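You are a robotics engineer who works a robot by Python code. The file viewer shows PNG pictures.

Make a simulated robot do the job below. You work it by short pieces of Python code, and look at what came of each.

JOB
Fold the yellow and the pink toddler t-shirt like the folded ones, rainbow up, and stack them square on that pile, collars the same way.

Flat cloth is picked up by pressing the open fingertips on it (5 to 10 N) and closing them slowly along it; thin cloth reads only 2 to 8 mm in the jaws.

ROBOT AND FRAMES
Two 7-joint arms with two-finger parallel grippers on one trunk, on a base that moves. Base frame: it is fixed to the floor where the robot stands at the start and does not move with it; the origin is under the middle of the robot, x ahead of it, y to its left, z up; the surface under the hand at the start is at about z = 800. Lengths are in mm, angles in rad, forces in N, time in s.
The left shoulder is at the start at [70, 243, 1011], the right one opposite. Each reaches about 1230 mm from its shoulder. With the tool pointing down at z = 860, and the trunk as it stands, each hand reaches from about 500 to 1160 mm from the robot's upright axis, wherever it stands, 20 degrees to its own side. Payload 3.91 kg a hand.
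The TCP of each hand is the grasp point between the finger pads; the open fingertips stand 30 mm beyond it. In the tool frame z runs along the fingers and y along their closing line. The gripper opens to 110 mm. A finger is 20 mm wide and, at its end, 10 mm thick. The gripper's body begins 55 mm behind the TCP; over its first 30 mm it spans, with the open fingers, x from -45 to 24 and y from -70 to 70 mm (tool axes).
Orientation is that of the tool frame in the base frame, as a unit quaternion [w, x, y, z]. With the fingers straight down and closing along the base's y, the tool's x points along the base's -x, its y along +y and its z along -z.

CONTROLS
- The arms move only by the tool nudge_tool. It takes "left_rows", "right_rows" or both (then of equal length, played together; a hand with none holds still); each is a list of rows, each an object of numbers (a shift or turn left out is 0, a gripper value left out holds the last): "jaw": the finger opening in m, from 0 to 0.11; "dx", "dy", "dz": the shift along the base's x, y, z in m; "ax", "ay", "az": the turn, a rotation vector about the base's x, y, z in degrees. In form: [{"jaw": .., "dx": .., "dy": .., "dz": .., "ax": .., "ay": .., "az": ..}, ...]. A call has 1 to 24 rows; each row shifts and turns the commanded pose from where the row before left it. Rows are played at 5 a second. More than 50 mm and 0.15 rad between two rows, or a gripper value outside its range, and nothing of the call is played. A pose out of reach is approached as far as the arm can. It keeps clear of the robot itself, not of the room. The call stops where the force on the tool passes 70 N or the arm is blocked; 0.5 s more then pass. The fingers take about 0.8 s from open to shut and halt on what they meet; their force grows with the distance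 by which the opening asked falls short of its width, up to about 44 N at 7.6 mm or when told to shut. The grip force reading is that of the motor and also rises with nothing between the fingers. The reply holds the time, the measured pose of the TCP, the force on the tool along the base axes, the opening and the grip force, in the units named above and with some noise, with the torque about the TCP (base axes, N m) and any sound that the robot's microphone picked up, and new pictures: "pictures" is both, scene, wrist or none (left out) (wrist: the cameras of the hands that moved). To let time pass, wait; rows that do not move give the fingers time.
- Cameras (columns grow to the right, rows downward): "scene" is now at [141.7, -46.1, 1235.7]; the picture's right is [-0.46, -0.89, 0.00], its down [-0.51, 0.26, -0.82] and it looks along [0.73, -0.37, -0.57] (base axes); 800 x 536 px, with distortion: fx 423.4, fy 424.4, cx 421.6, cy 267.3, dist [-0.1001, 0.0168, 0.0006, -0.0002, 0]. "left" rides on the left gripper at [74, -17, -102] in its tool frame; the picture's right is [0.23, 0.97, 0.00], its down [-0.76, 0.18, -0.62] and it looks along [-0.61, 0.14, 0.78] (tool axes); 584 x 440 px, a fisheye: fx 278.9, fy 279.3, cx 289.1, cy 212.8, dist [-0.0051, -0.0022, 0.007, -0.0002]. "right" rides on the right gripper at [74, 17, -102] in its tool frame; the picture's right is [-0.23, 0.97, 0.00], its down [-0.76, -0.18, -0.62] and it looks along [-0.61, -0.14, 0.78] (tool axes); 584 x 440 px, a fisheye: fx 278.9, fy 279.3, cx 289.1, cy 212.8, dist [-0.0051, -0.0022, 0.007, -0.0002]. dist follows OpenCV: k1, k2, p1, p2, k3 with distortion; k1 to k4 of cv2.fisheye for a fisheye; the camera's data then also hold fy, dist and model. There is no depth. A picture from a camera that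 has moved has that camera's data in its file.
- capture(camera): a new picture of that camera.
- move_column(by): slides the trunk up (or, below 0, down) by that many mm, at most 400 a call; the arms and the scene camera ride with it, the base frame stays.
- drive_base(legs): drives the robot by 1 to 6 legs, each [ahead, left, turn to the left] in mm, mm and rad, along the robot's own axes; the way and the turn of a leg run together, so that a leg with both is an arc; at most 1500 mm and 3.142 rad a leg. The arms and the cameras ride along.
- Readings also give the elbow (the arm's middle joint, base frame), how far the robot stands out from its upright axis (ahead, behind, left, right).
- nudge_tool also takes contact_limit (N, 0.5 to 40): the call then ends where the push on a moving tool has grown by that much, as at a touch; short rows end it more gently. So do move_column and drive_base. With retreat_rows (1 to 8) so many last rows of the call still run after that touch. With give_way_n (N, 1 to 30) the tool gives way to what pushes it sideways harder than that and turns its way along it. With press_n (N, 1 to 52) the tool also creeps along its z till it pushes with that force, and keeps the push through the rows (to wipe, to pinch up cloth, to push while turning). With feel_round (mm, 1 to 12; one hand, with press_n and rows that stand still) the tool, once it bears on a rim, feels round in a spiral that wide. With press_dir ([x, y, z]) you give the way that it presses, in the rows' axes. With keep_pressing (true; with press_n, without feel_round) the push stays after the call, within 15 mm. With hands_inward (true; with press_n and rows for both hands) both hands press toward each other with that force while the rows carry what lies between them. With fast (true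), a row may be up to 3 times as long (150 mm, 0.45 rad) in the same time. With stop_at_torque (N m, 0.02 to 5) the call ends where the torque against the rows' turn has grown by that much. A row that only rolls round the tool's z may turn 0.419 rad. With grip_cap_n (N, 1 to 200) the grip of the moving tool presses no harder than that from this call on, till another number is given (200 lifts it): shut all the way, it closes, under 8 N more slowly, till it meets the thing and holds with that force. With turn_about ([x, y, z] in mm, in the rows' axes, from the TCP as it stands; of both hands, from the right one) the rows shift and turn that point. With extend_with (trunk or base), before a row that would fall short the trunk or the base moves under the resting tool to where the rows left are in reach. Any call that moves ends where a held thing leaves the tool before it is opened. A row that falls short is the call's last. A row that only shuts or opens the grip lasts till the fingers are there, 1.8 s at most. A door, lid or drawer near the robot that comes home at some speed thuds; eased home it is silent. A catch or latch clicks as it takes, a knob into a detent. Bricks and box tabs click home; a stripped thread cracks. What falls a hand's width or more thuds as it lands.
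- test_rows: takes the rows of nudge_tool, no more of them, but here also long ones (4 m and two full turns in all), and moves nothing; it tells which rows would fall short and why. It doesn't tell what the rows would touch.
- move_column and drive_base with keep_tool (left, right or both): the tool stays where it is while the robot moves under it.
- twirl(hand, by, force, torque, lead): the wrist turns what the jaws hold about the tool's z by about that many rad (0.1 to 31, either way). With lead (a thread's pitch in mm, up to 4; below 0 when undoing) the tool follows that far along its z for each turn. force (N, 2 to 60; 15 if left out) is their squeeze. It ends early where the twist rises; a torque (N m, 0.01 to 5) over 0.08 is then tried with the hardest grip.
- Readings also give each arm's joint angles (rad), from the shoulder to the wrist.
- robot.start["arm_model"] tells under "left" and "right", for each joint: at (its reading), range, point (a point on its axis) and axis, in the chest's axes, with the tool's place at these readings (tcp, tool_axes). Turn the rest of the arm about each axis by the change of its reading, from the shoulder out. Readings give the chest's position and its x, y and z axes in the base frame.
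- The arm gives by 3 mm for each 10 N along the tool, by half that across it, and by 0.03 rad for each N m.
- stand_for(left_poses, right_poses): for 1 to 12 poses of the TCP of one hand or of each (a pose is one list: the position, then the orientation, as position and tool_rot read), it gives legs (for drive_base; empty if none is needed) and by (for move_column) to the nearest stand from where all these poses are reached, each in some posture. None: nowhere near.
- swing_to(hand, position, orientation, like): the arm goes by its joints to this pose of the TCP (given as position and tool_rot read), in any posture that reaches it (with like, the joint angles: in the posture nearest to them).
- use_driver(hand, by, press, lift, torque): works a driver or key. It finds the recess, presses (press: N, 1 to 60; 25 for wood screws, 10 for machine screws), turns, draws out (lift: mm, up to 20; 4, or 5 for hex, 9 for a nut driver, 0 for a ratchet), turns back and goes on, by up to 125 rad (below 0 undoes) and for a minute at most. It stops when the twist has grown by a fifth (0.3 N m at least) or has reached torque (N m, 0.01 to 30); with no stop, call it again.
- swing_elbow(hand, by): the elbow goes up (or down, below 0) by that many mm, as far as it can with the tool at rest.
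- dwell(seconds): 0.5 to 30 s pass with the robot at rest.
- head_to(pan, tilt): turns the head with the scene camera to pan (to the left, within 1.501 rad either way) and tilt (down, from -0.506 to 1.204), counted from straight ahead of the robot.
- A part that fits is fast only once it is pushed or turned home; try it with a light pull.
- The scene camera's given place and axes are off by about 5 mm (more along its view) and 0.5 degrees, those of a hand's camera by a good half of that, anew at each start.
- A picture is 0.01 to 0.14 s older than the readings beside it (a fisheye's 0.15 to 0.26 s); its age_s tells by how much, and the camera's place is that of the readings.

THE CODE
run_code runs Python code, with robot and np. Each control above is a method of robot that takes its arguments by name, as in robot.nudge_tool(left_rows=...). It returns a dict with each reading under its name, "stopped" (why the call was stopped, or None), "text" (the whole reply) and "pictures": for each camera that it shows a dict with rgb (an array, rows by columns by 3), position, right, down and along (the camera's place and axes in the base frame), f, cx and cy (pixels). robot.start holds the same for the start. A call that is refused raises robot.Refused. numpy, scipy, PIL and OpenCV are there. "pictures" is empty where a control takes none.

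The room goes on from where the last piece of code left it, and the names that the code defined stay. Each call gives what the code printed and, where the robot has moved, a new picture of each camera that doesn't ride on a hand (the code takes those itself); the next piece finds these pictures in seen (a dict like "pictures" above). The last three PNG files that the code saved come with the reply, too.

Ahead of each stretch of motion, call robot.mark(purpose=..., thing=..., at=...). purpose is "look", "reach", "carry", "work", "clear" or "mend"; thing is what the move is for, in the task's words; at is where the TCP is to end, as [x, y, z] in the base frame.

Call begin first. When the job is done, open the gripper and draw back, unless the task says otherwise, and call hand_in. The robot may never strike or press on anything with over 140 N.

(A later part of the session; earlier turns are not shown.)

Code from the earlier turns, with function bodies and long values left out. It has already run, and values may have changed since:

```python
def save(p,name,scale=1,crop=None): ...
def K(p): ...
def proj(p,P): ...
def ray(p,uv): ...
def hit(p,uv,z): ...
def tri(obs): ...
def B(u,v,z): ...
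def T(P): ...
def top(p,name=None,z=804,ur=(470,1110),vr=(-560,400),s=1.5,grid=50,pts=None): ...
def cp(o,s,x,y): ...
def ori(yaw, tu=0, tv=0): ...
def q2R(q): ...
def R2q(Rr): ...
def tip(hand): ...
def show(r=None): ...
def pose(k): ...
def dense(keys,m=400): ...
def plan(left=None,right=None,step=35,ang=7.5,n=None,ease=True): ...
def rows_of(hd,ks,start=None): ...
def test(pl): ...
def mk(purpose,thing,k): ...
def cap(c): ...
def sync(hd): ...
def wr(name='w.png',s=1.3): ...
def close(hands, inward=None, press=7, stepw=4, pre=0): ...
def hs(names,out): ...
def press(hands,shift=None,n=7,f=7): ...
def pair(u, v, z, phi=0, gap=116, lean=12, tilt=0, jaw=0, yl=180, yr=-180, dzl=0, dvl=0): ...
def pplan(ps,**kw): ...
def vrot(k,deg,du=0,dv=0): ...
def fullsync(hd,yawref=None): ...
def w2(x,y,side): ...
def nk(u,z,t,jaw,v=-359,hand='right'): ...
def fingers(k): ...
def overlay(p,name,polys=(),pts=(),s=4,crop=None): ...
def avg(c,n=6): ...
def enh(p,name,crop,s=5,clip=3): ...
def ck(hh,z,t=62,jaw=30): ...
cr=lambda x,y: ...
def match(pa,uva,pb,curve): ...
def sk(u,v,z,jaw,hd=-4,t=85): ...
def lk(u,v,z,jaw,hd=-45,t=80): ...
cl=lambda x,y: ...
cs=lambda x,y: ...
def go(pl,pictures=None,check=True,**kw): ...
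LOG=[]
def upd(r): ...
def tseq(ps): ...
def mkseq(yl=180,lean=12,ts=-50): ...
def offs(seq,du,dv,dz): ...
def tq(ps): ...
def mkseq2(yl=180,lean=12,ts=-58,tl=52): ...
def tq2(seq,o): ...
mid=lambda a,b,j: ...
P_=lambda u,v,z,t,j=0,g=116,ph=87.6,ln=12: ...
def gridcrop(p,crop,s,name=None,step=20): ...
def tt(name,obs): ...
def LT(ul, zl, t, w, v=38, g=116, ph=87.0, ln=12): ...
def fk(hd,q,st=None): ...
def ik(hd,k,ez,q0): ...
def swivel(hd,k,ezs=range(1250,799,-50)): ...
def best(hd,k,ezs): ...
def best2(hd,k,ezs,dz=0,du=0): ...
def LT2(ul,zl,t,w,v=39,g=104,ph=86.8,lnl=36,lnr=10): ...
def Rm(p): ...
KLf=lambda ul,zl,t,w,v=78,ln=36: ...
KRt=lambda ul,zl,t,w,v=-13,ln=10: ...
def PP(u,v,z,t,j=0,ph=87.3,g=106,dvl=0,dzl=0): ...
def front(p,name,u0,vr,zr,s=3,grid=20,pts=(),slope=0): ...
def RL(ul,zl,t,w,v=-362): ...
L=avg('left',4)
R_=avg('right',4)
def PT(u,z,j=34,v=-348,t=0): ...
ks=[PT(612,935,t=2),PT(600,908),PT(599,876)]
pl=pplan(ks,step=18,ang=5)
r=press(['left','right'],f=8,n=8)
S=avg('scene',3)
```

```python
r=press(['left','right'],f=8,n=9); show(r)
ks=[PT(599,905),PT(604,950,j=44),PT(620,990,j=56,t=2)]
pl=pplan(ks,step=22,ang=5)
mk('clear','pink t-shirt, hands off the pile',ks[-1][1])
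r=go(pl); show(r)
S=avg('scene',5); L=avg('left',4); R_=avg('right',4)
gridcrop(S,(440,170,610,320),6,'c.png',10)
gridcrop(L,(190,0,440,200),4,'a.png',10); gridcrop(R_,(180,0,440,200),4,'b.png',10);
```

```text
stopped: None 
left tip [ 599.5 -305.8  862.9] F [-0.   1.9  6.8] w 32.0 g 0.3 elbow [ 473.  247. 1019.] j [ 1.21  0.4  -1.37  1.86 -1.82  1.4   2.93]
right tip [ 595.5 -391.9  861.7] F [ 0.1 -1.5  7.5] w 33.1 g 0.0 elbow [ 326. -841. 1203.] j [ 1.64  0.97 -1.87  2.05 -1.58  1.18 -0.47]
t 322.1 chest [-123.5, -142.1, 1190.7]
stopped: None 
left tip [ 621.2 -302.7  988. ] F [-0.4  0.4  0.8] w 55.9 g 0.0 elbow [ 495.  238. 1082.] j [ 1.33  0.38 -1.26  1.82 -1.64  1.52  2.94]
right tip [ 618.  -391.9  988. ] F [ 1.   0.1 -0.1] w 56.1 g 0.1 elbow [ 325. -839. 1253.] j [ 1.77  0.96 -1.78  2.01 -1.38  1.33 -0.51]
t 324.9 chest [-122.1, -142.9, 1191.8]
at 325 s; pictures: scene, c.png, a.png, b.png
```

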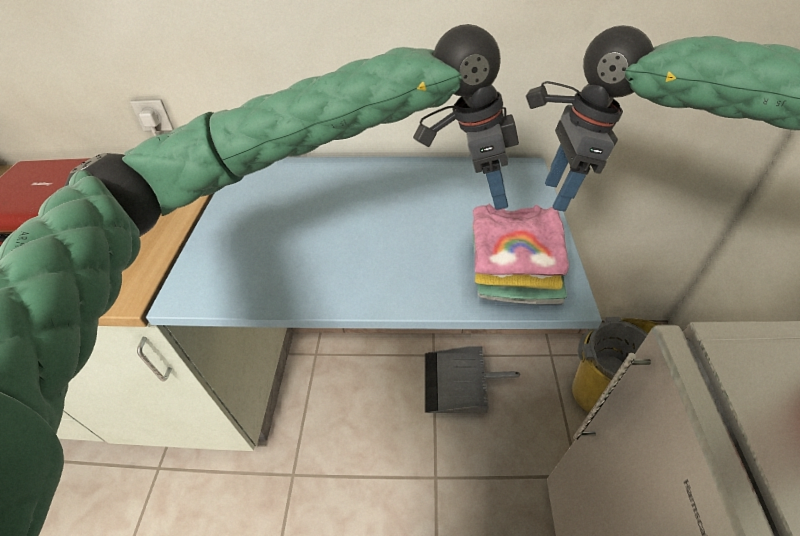

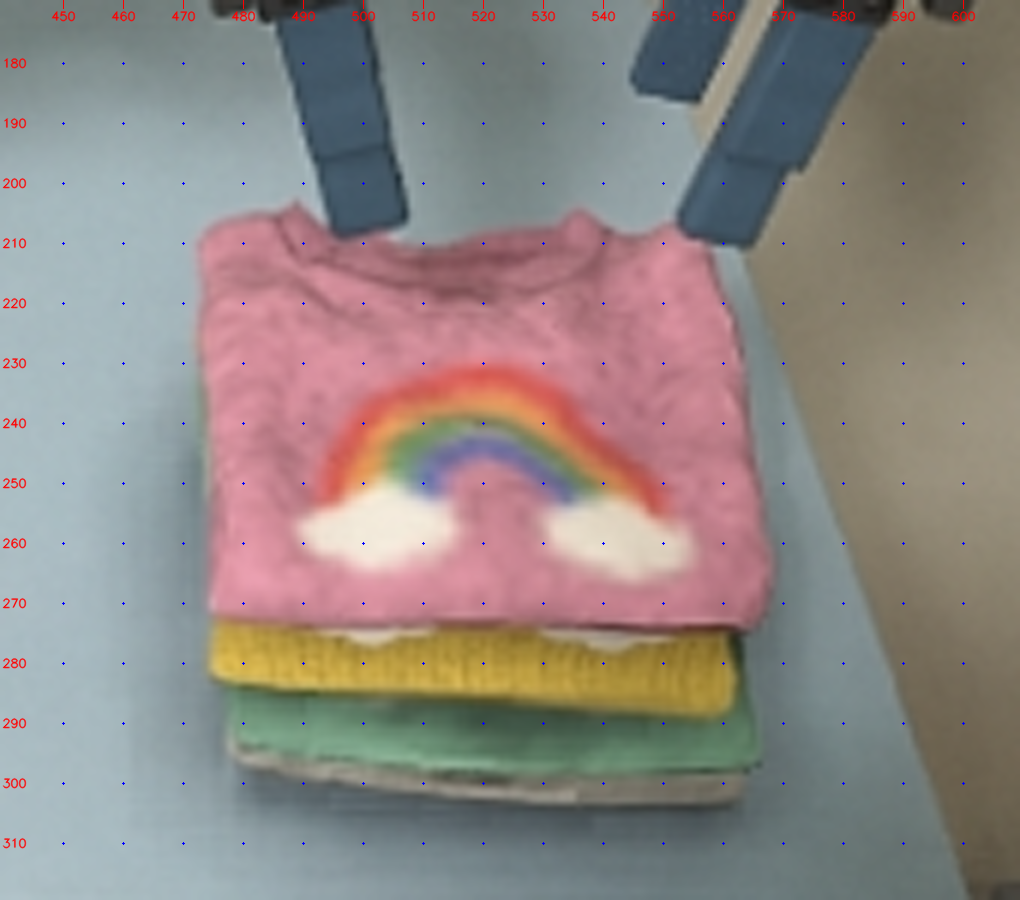

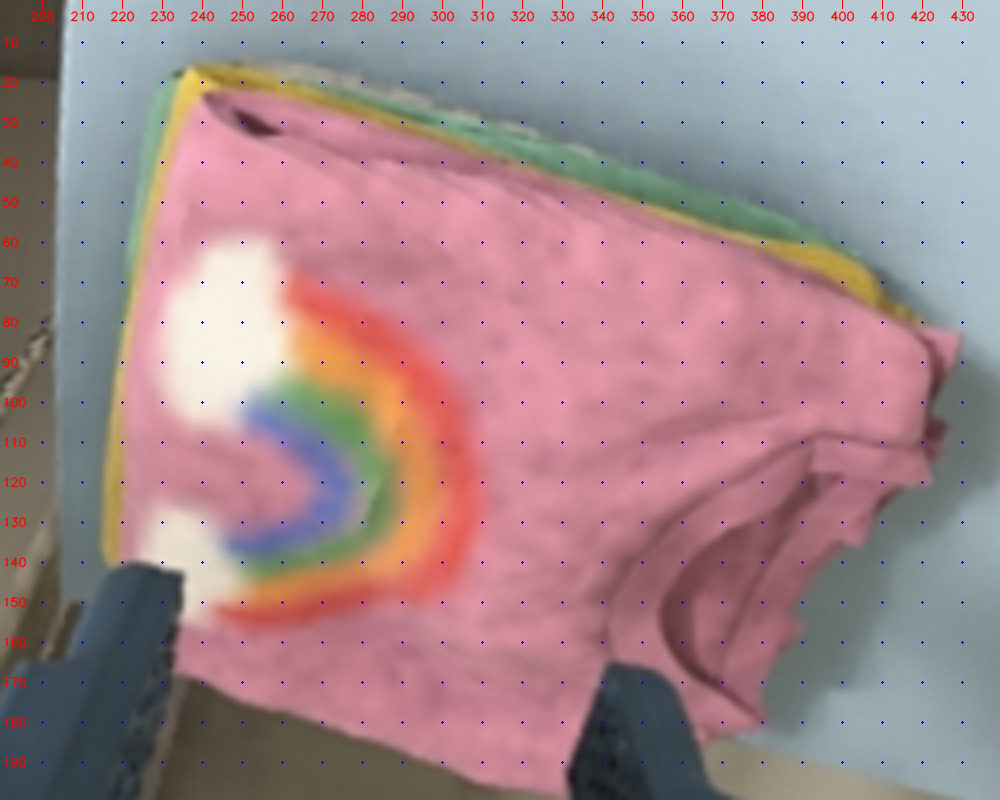

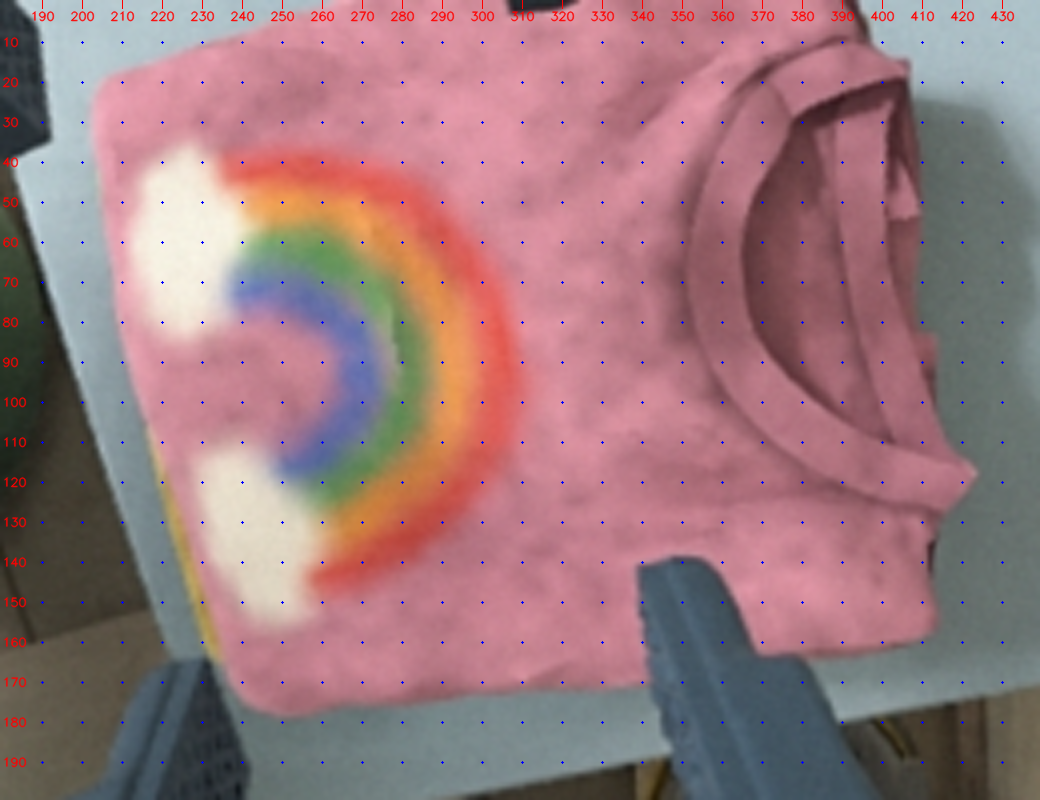

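```python
tt('right peak',[(L,(380,181)),(R_,(424,118)),(S,(536,204.5))])
tt('left peak',[(L,(422,120)),(R_,(406,17)),(S,(489,203))])
tt('blue L end',[(L,(251,103)),(R_,(238,72)),(S,(511.5,251.5))])
tt('blue R end',[(L,(246,135)),(R_,(250,116)),(S,(533,253))])
tt('red L end',[(L,(261,73)),(R_,(235,42)),(S,(494,253))])
tt('red R end',[(L,(244,152)),(R_,(257,145)),(S,(549,255))])
tt('rainbow top',[(L,(311,122)),(R_,(311,92)),(S,(520,230))])
tt('neck front',[(L,(342,155)),(R_,(352,68)),(S,(518,219))])
tt('right shoulder',[(R_,(413,157)),(S,(554,207))])
tt('pink left fold corner',[(L,(240,23)),(S,(474.5,271.5))])
tt('pink right fold corner',[(R_,(241,175)),(S,(565.5,274))])
tt('yellow left fold corner',[(L,(237,16.5)),(S,(474.5,282))])
tt('green left fold corner',[(L,(231,18)),(S,(478,292))])
for nm,z in (('pink',885),): top(R_,'t.png',z=z,ur=(520,780),vr=(-470,-240),s=3,grid=20)
for z in (825,832): print('green/grey right',z,[T(hit(S,q,z)).round()[:2].tolist() for q in ((478,293),(520,299),(566,297))])
print('yellow',[T(hit(S,q,852)).round()[:2].tolist() for q in ((474.5,282),(520,285),(561,288))])
```

```text
right peak [ 736.3 -403.   881.7] [[2.1, 0.5], [-2.5, -0.4], [0.7, -0.1]]
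left peak [ 737.2 -308.4  883.5] [[2.1, 0.2], [-1.8, -0.2], [0.7, 0.1]]
blue L end [ 585.3 -327.4  897.7] [[1.9, -0.1], [-1.8, 0.7], [0.0, 0.0]]
blue R end [ 583.7 -365.9  895.7] [[1.9, -0.2], [-1.9, -0.6], [0.7, 0.1]]
red L end [ 589.  -300.   890.8] [[1.8, -1.2], [-1.5, 0.1], [0.8, -0.1]]
red R end [ 582.  -393.3  892.3] [[0.9, 0.5], [-0.9, -0.6], [0.3, 0.2]]
rainbow top [ 641.6 -353.3  887.9] [[1.2, 9.9], [-0.4, -8.7], [0.3, 3.8]]
neck front [ 672.1 -351.6  904. ] [[2.5, -5.5], [-4.3, 6.0], [0.1, -2.8]]
right shoulder [ 721.  -435.4  888.1] [[-0.2, -2.2], [1.1, -0.2]]
pink left fold corner [ 562.8 -265.7  872.6] [[0.0, -1.8], [0.9, -0.2]]
pink right fold corner [ 553.8 -421.1  875.6] [[-0.2, -1.7], [1.1, -0.1]]
yellow left fold corner [ 555.5 -266.6  853.8] [[0.0, -1.5], [0.7, -0.2]]
green left fold corner [ 546.3 -273.6  838.1] [[0.0, -1.6], [0.9, -0.2]]
green/grey right 825 [[555.0, -274.0], [541.0, -347.0], [545.0, -431.0]]
green/grey right 832 [[549.0, -273.0], [535.0, -345.0], [539.0, -428.0]]
yellow [[557.0, -266.0], [550.0, -344.0], [542.0, -415.0]]
at 325 s; pictures: t.png
```

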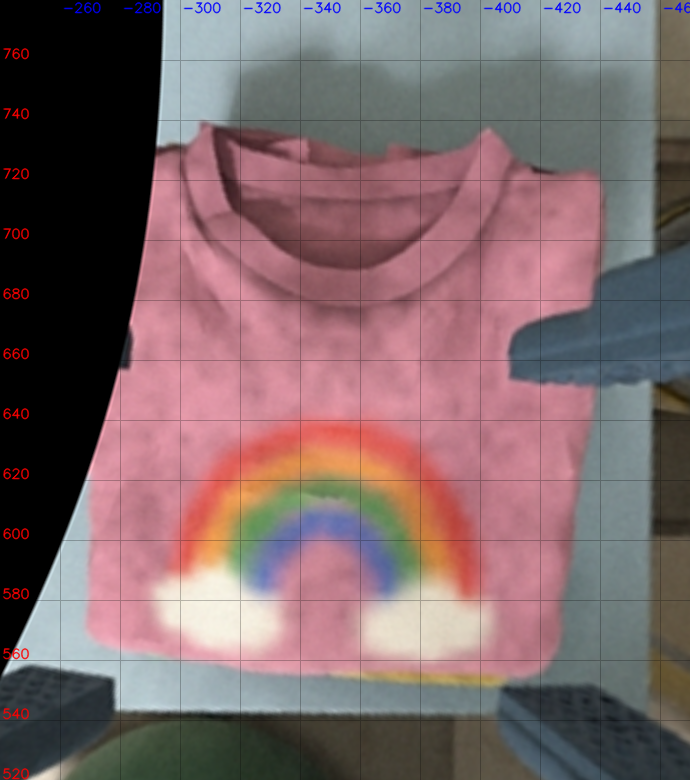

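```python
L=avg('left',10); R_=avg('right',10)
from scipy.ndimage import gaussian_filter as gf
zs=np.arange(865,921,1.5); sc=[]
def hp(im):
    g=im.astype(float); g=np.stack([gf(g[...,c],1.0)-gf(g[...,c],6) for c in range(3)],-1); return g
for z in zs:
    a=hp(top(L,None,z=z,ur=(550,745),vr=(-440,-260),s=1,grid=0)); b=hp(top(R_,None,z=z,ur=(550,745),vr=(-440,-260),s=1,grid=0))
    sc.append(gf((a*b).sum(-1),8)/np.sqrt(gf((a*a).sum(-1),8)*gf((b*b).sum(-1),8)+1e-6))
sc=np.array(sc); Z=zs[sc.argmax(0)]; Q=sc.max(0)
print('v   ',' '.join('%5d'%v for v in range(-285,-430,-20)))
for u in range(730,555,-15):
    print(u,' ',' '.join(('%5.0f'%Z[745-u,-260-v] if Q[745-u,-260-v]>.55 else '    .') for v in range(-285,-430,-20)))
```

```text
v     -285  -305  -325  -345  -365  -385  -405  -425
730       .     .     .     .     .     .     .     .
715       .     .     .     .     .     .     .     .
700       .     .   886   888     .     .     .     .
685       .     .   889   888     .     .     .     .
670       .     .   890   890     .     .     .     .
655       .     .   895     .   896   896     .     .
640       .   894   896   892   889     .     .     .
625       .   894   900   892   889   886   884   896
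610     892   892   898   894   889   888   888   896
595       .   894   896   896   892   890   890   895
580     888   889   895   896   894   890     .     .
565       .   882   878     .   890     .     .     .
at 325 s; pictures: none, as the robot has not moved
```

```python
kl=[[615,-230,1035,258,0,-12,90],[600,-60,1060,240,0,-4,110]]
kr=[[595,-410,1045,-95,0,6,90],[550,-440,1090,-100,0,2,110]]
pl=plan(left=kl,right=kr,step=30,ang=6); test(pl)
mk('clear','hands away from the finished pile',kr[-1])
r=go(pl); show(r)
S=avg('scene',6); save(S,'s.png',1.5); gridcrop(S,(440,180,610,320),6,'c.png',50)
for k,v in list(globals().items()):
    if isinstance(v,dict) and 'rgb' in v and 'position' in v:
        X=B(1000,-160,1420); d=X-np.array(v['position']); ang=np.degrees(np.arccos(d@np.array(v['along'])/np.linalg.norm(d)))
        print(k,ang.round(),proj(v,X).round())
print(sum('leant' in t for t in LOG),'lean notes in',len(LOG),'replies since the patch')
```

```text
10 rows; every row is in reach
stopped: None 
left tip [ 599.7  -60.5 1058.2] F [-0.5  0.4  0.6] w 108.8 g 0.1 elbow [ 414.  406. 1154.] j [ 1.45  0.74 -1.24  2.02 -1.53  1.76  2.33]
right tip [ 550.1 -438.6 1087.7] F [ 0.5 -0.   0. ] w 109.9 g 0.0 elbow [ 270. -870. 1293.] j [ 1.94  1.06 -1.75  2.15 -1.34  1.55 -0.32]
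t 327.4 chest [-123.0, -140.9, 1193.0]
p 47.0 [ 456. -142.]
L 110.0 [784. 674.]
S0 47.0 [ 456. -142.]
L0 105.0 [-273.  442.]
R0 87.0 [404. 643.]
S1 57.0 [   8. -118.]
S2 49.0 [ 488. -159.]
Sprev 49.0 [ 489. -161.]
S3 51.0 [ 259. -163.]
PL 150.0 [1129. 1971.]
PR 169.0 [3734.  363.]
PS 49.0 [ 526. -153.]
S3c 51.0 [ 259. -163.]
S 47.0 [ 414. -149.]
R_ 144.0 [1834. -289.]
L2 89.0 [356. 667.]
R2 133.0 [ 892. 1253.]
0 lean notes in 26 replies since the patch
at 327 s; pictures: scene, s.png, c.png
```

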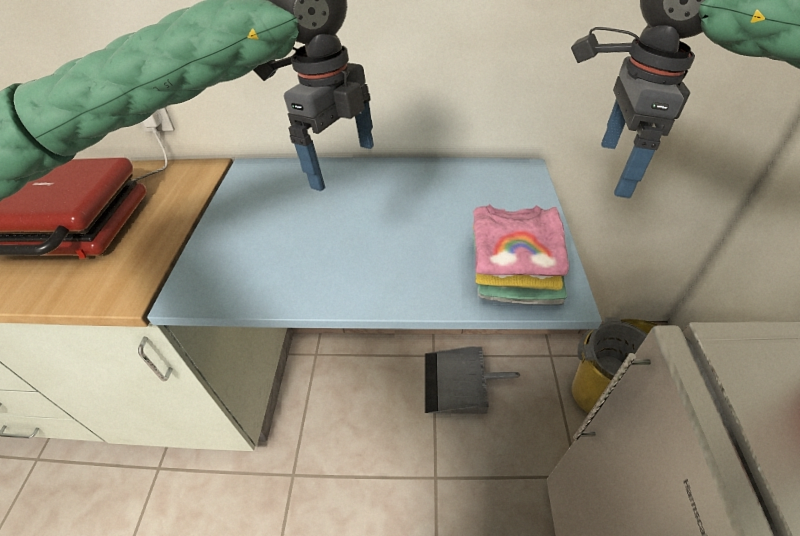

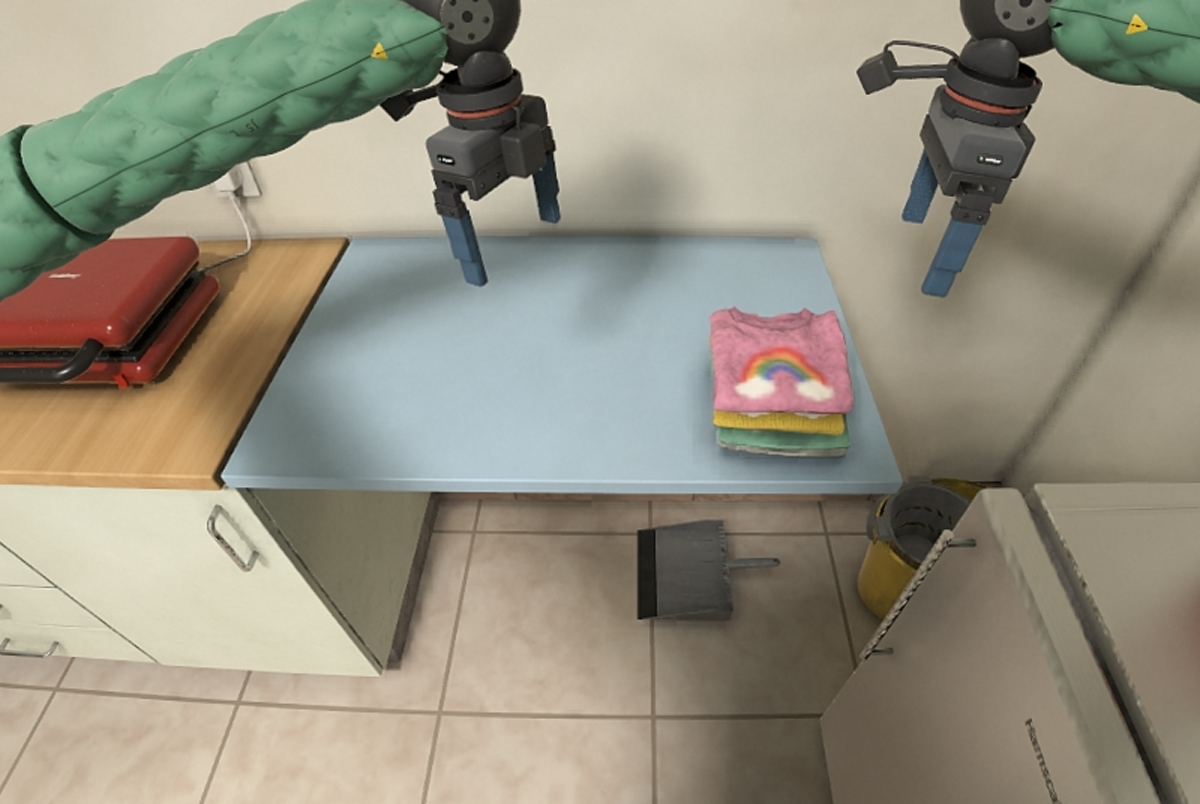

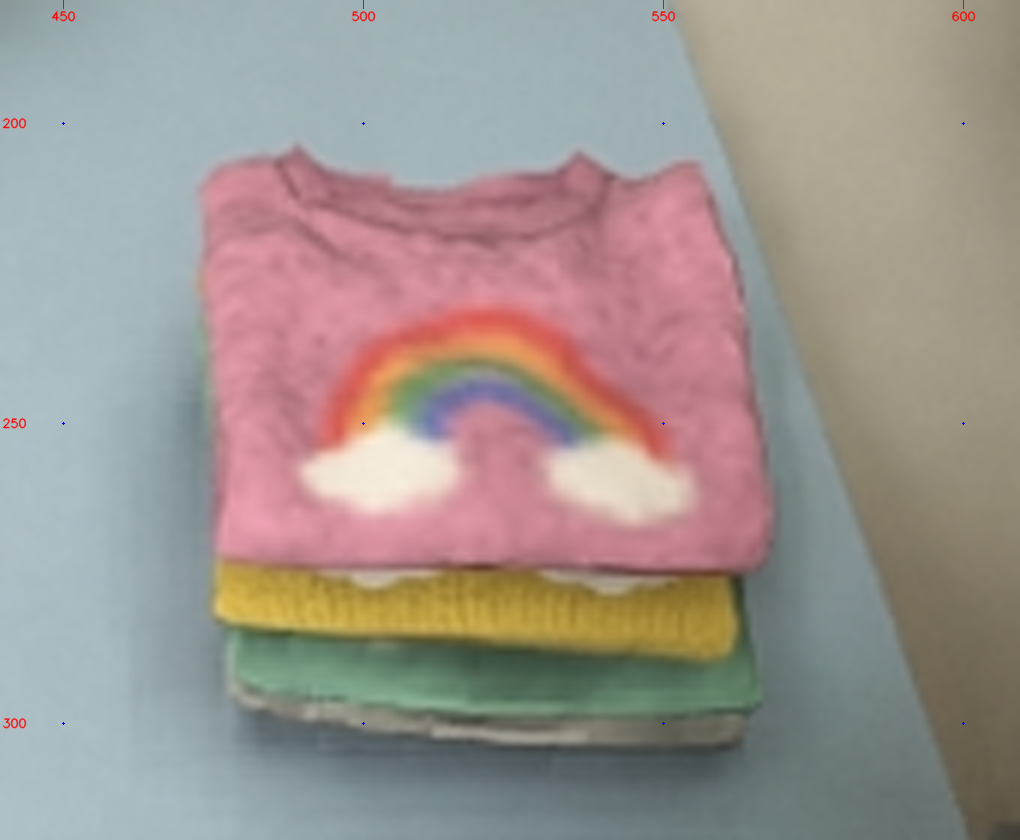

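Request:
hand_in()

```text
Handed in.
```

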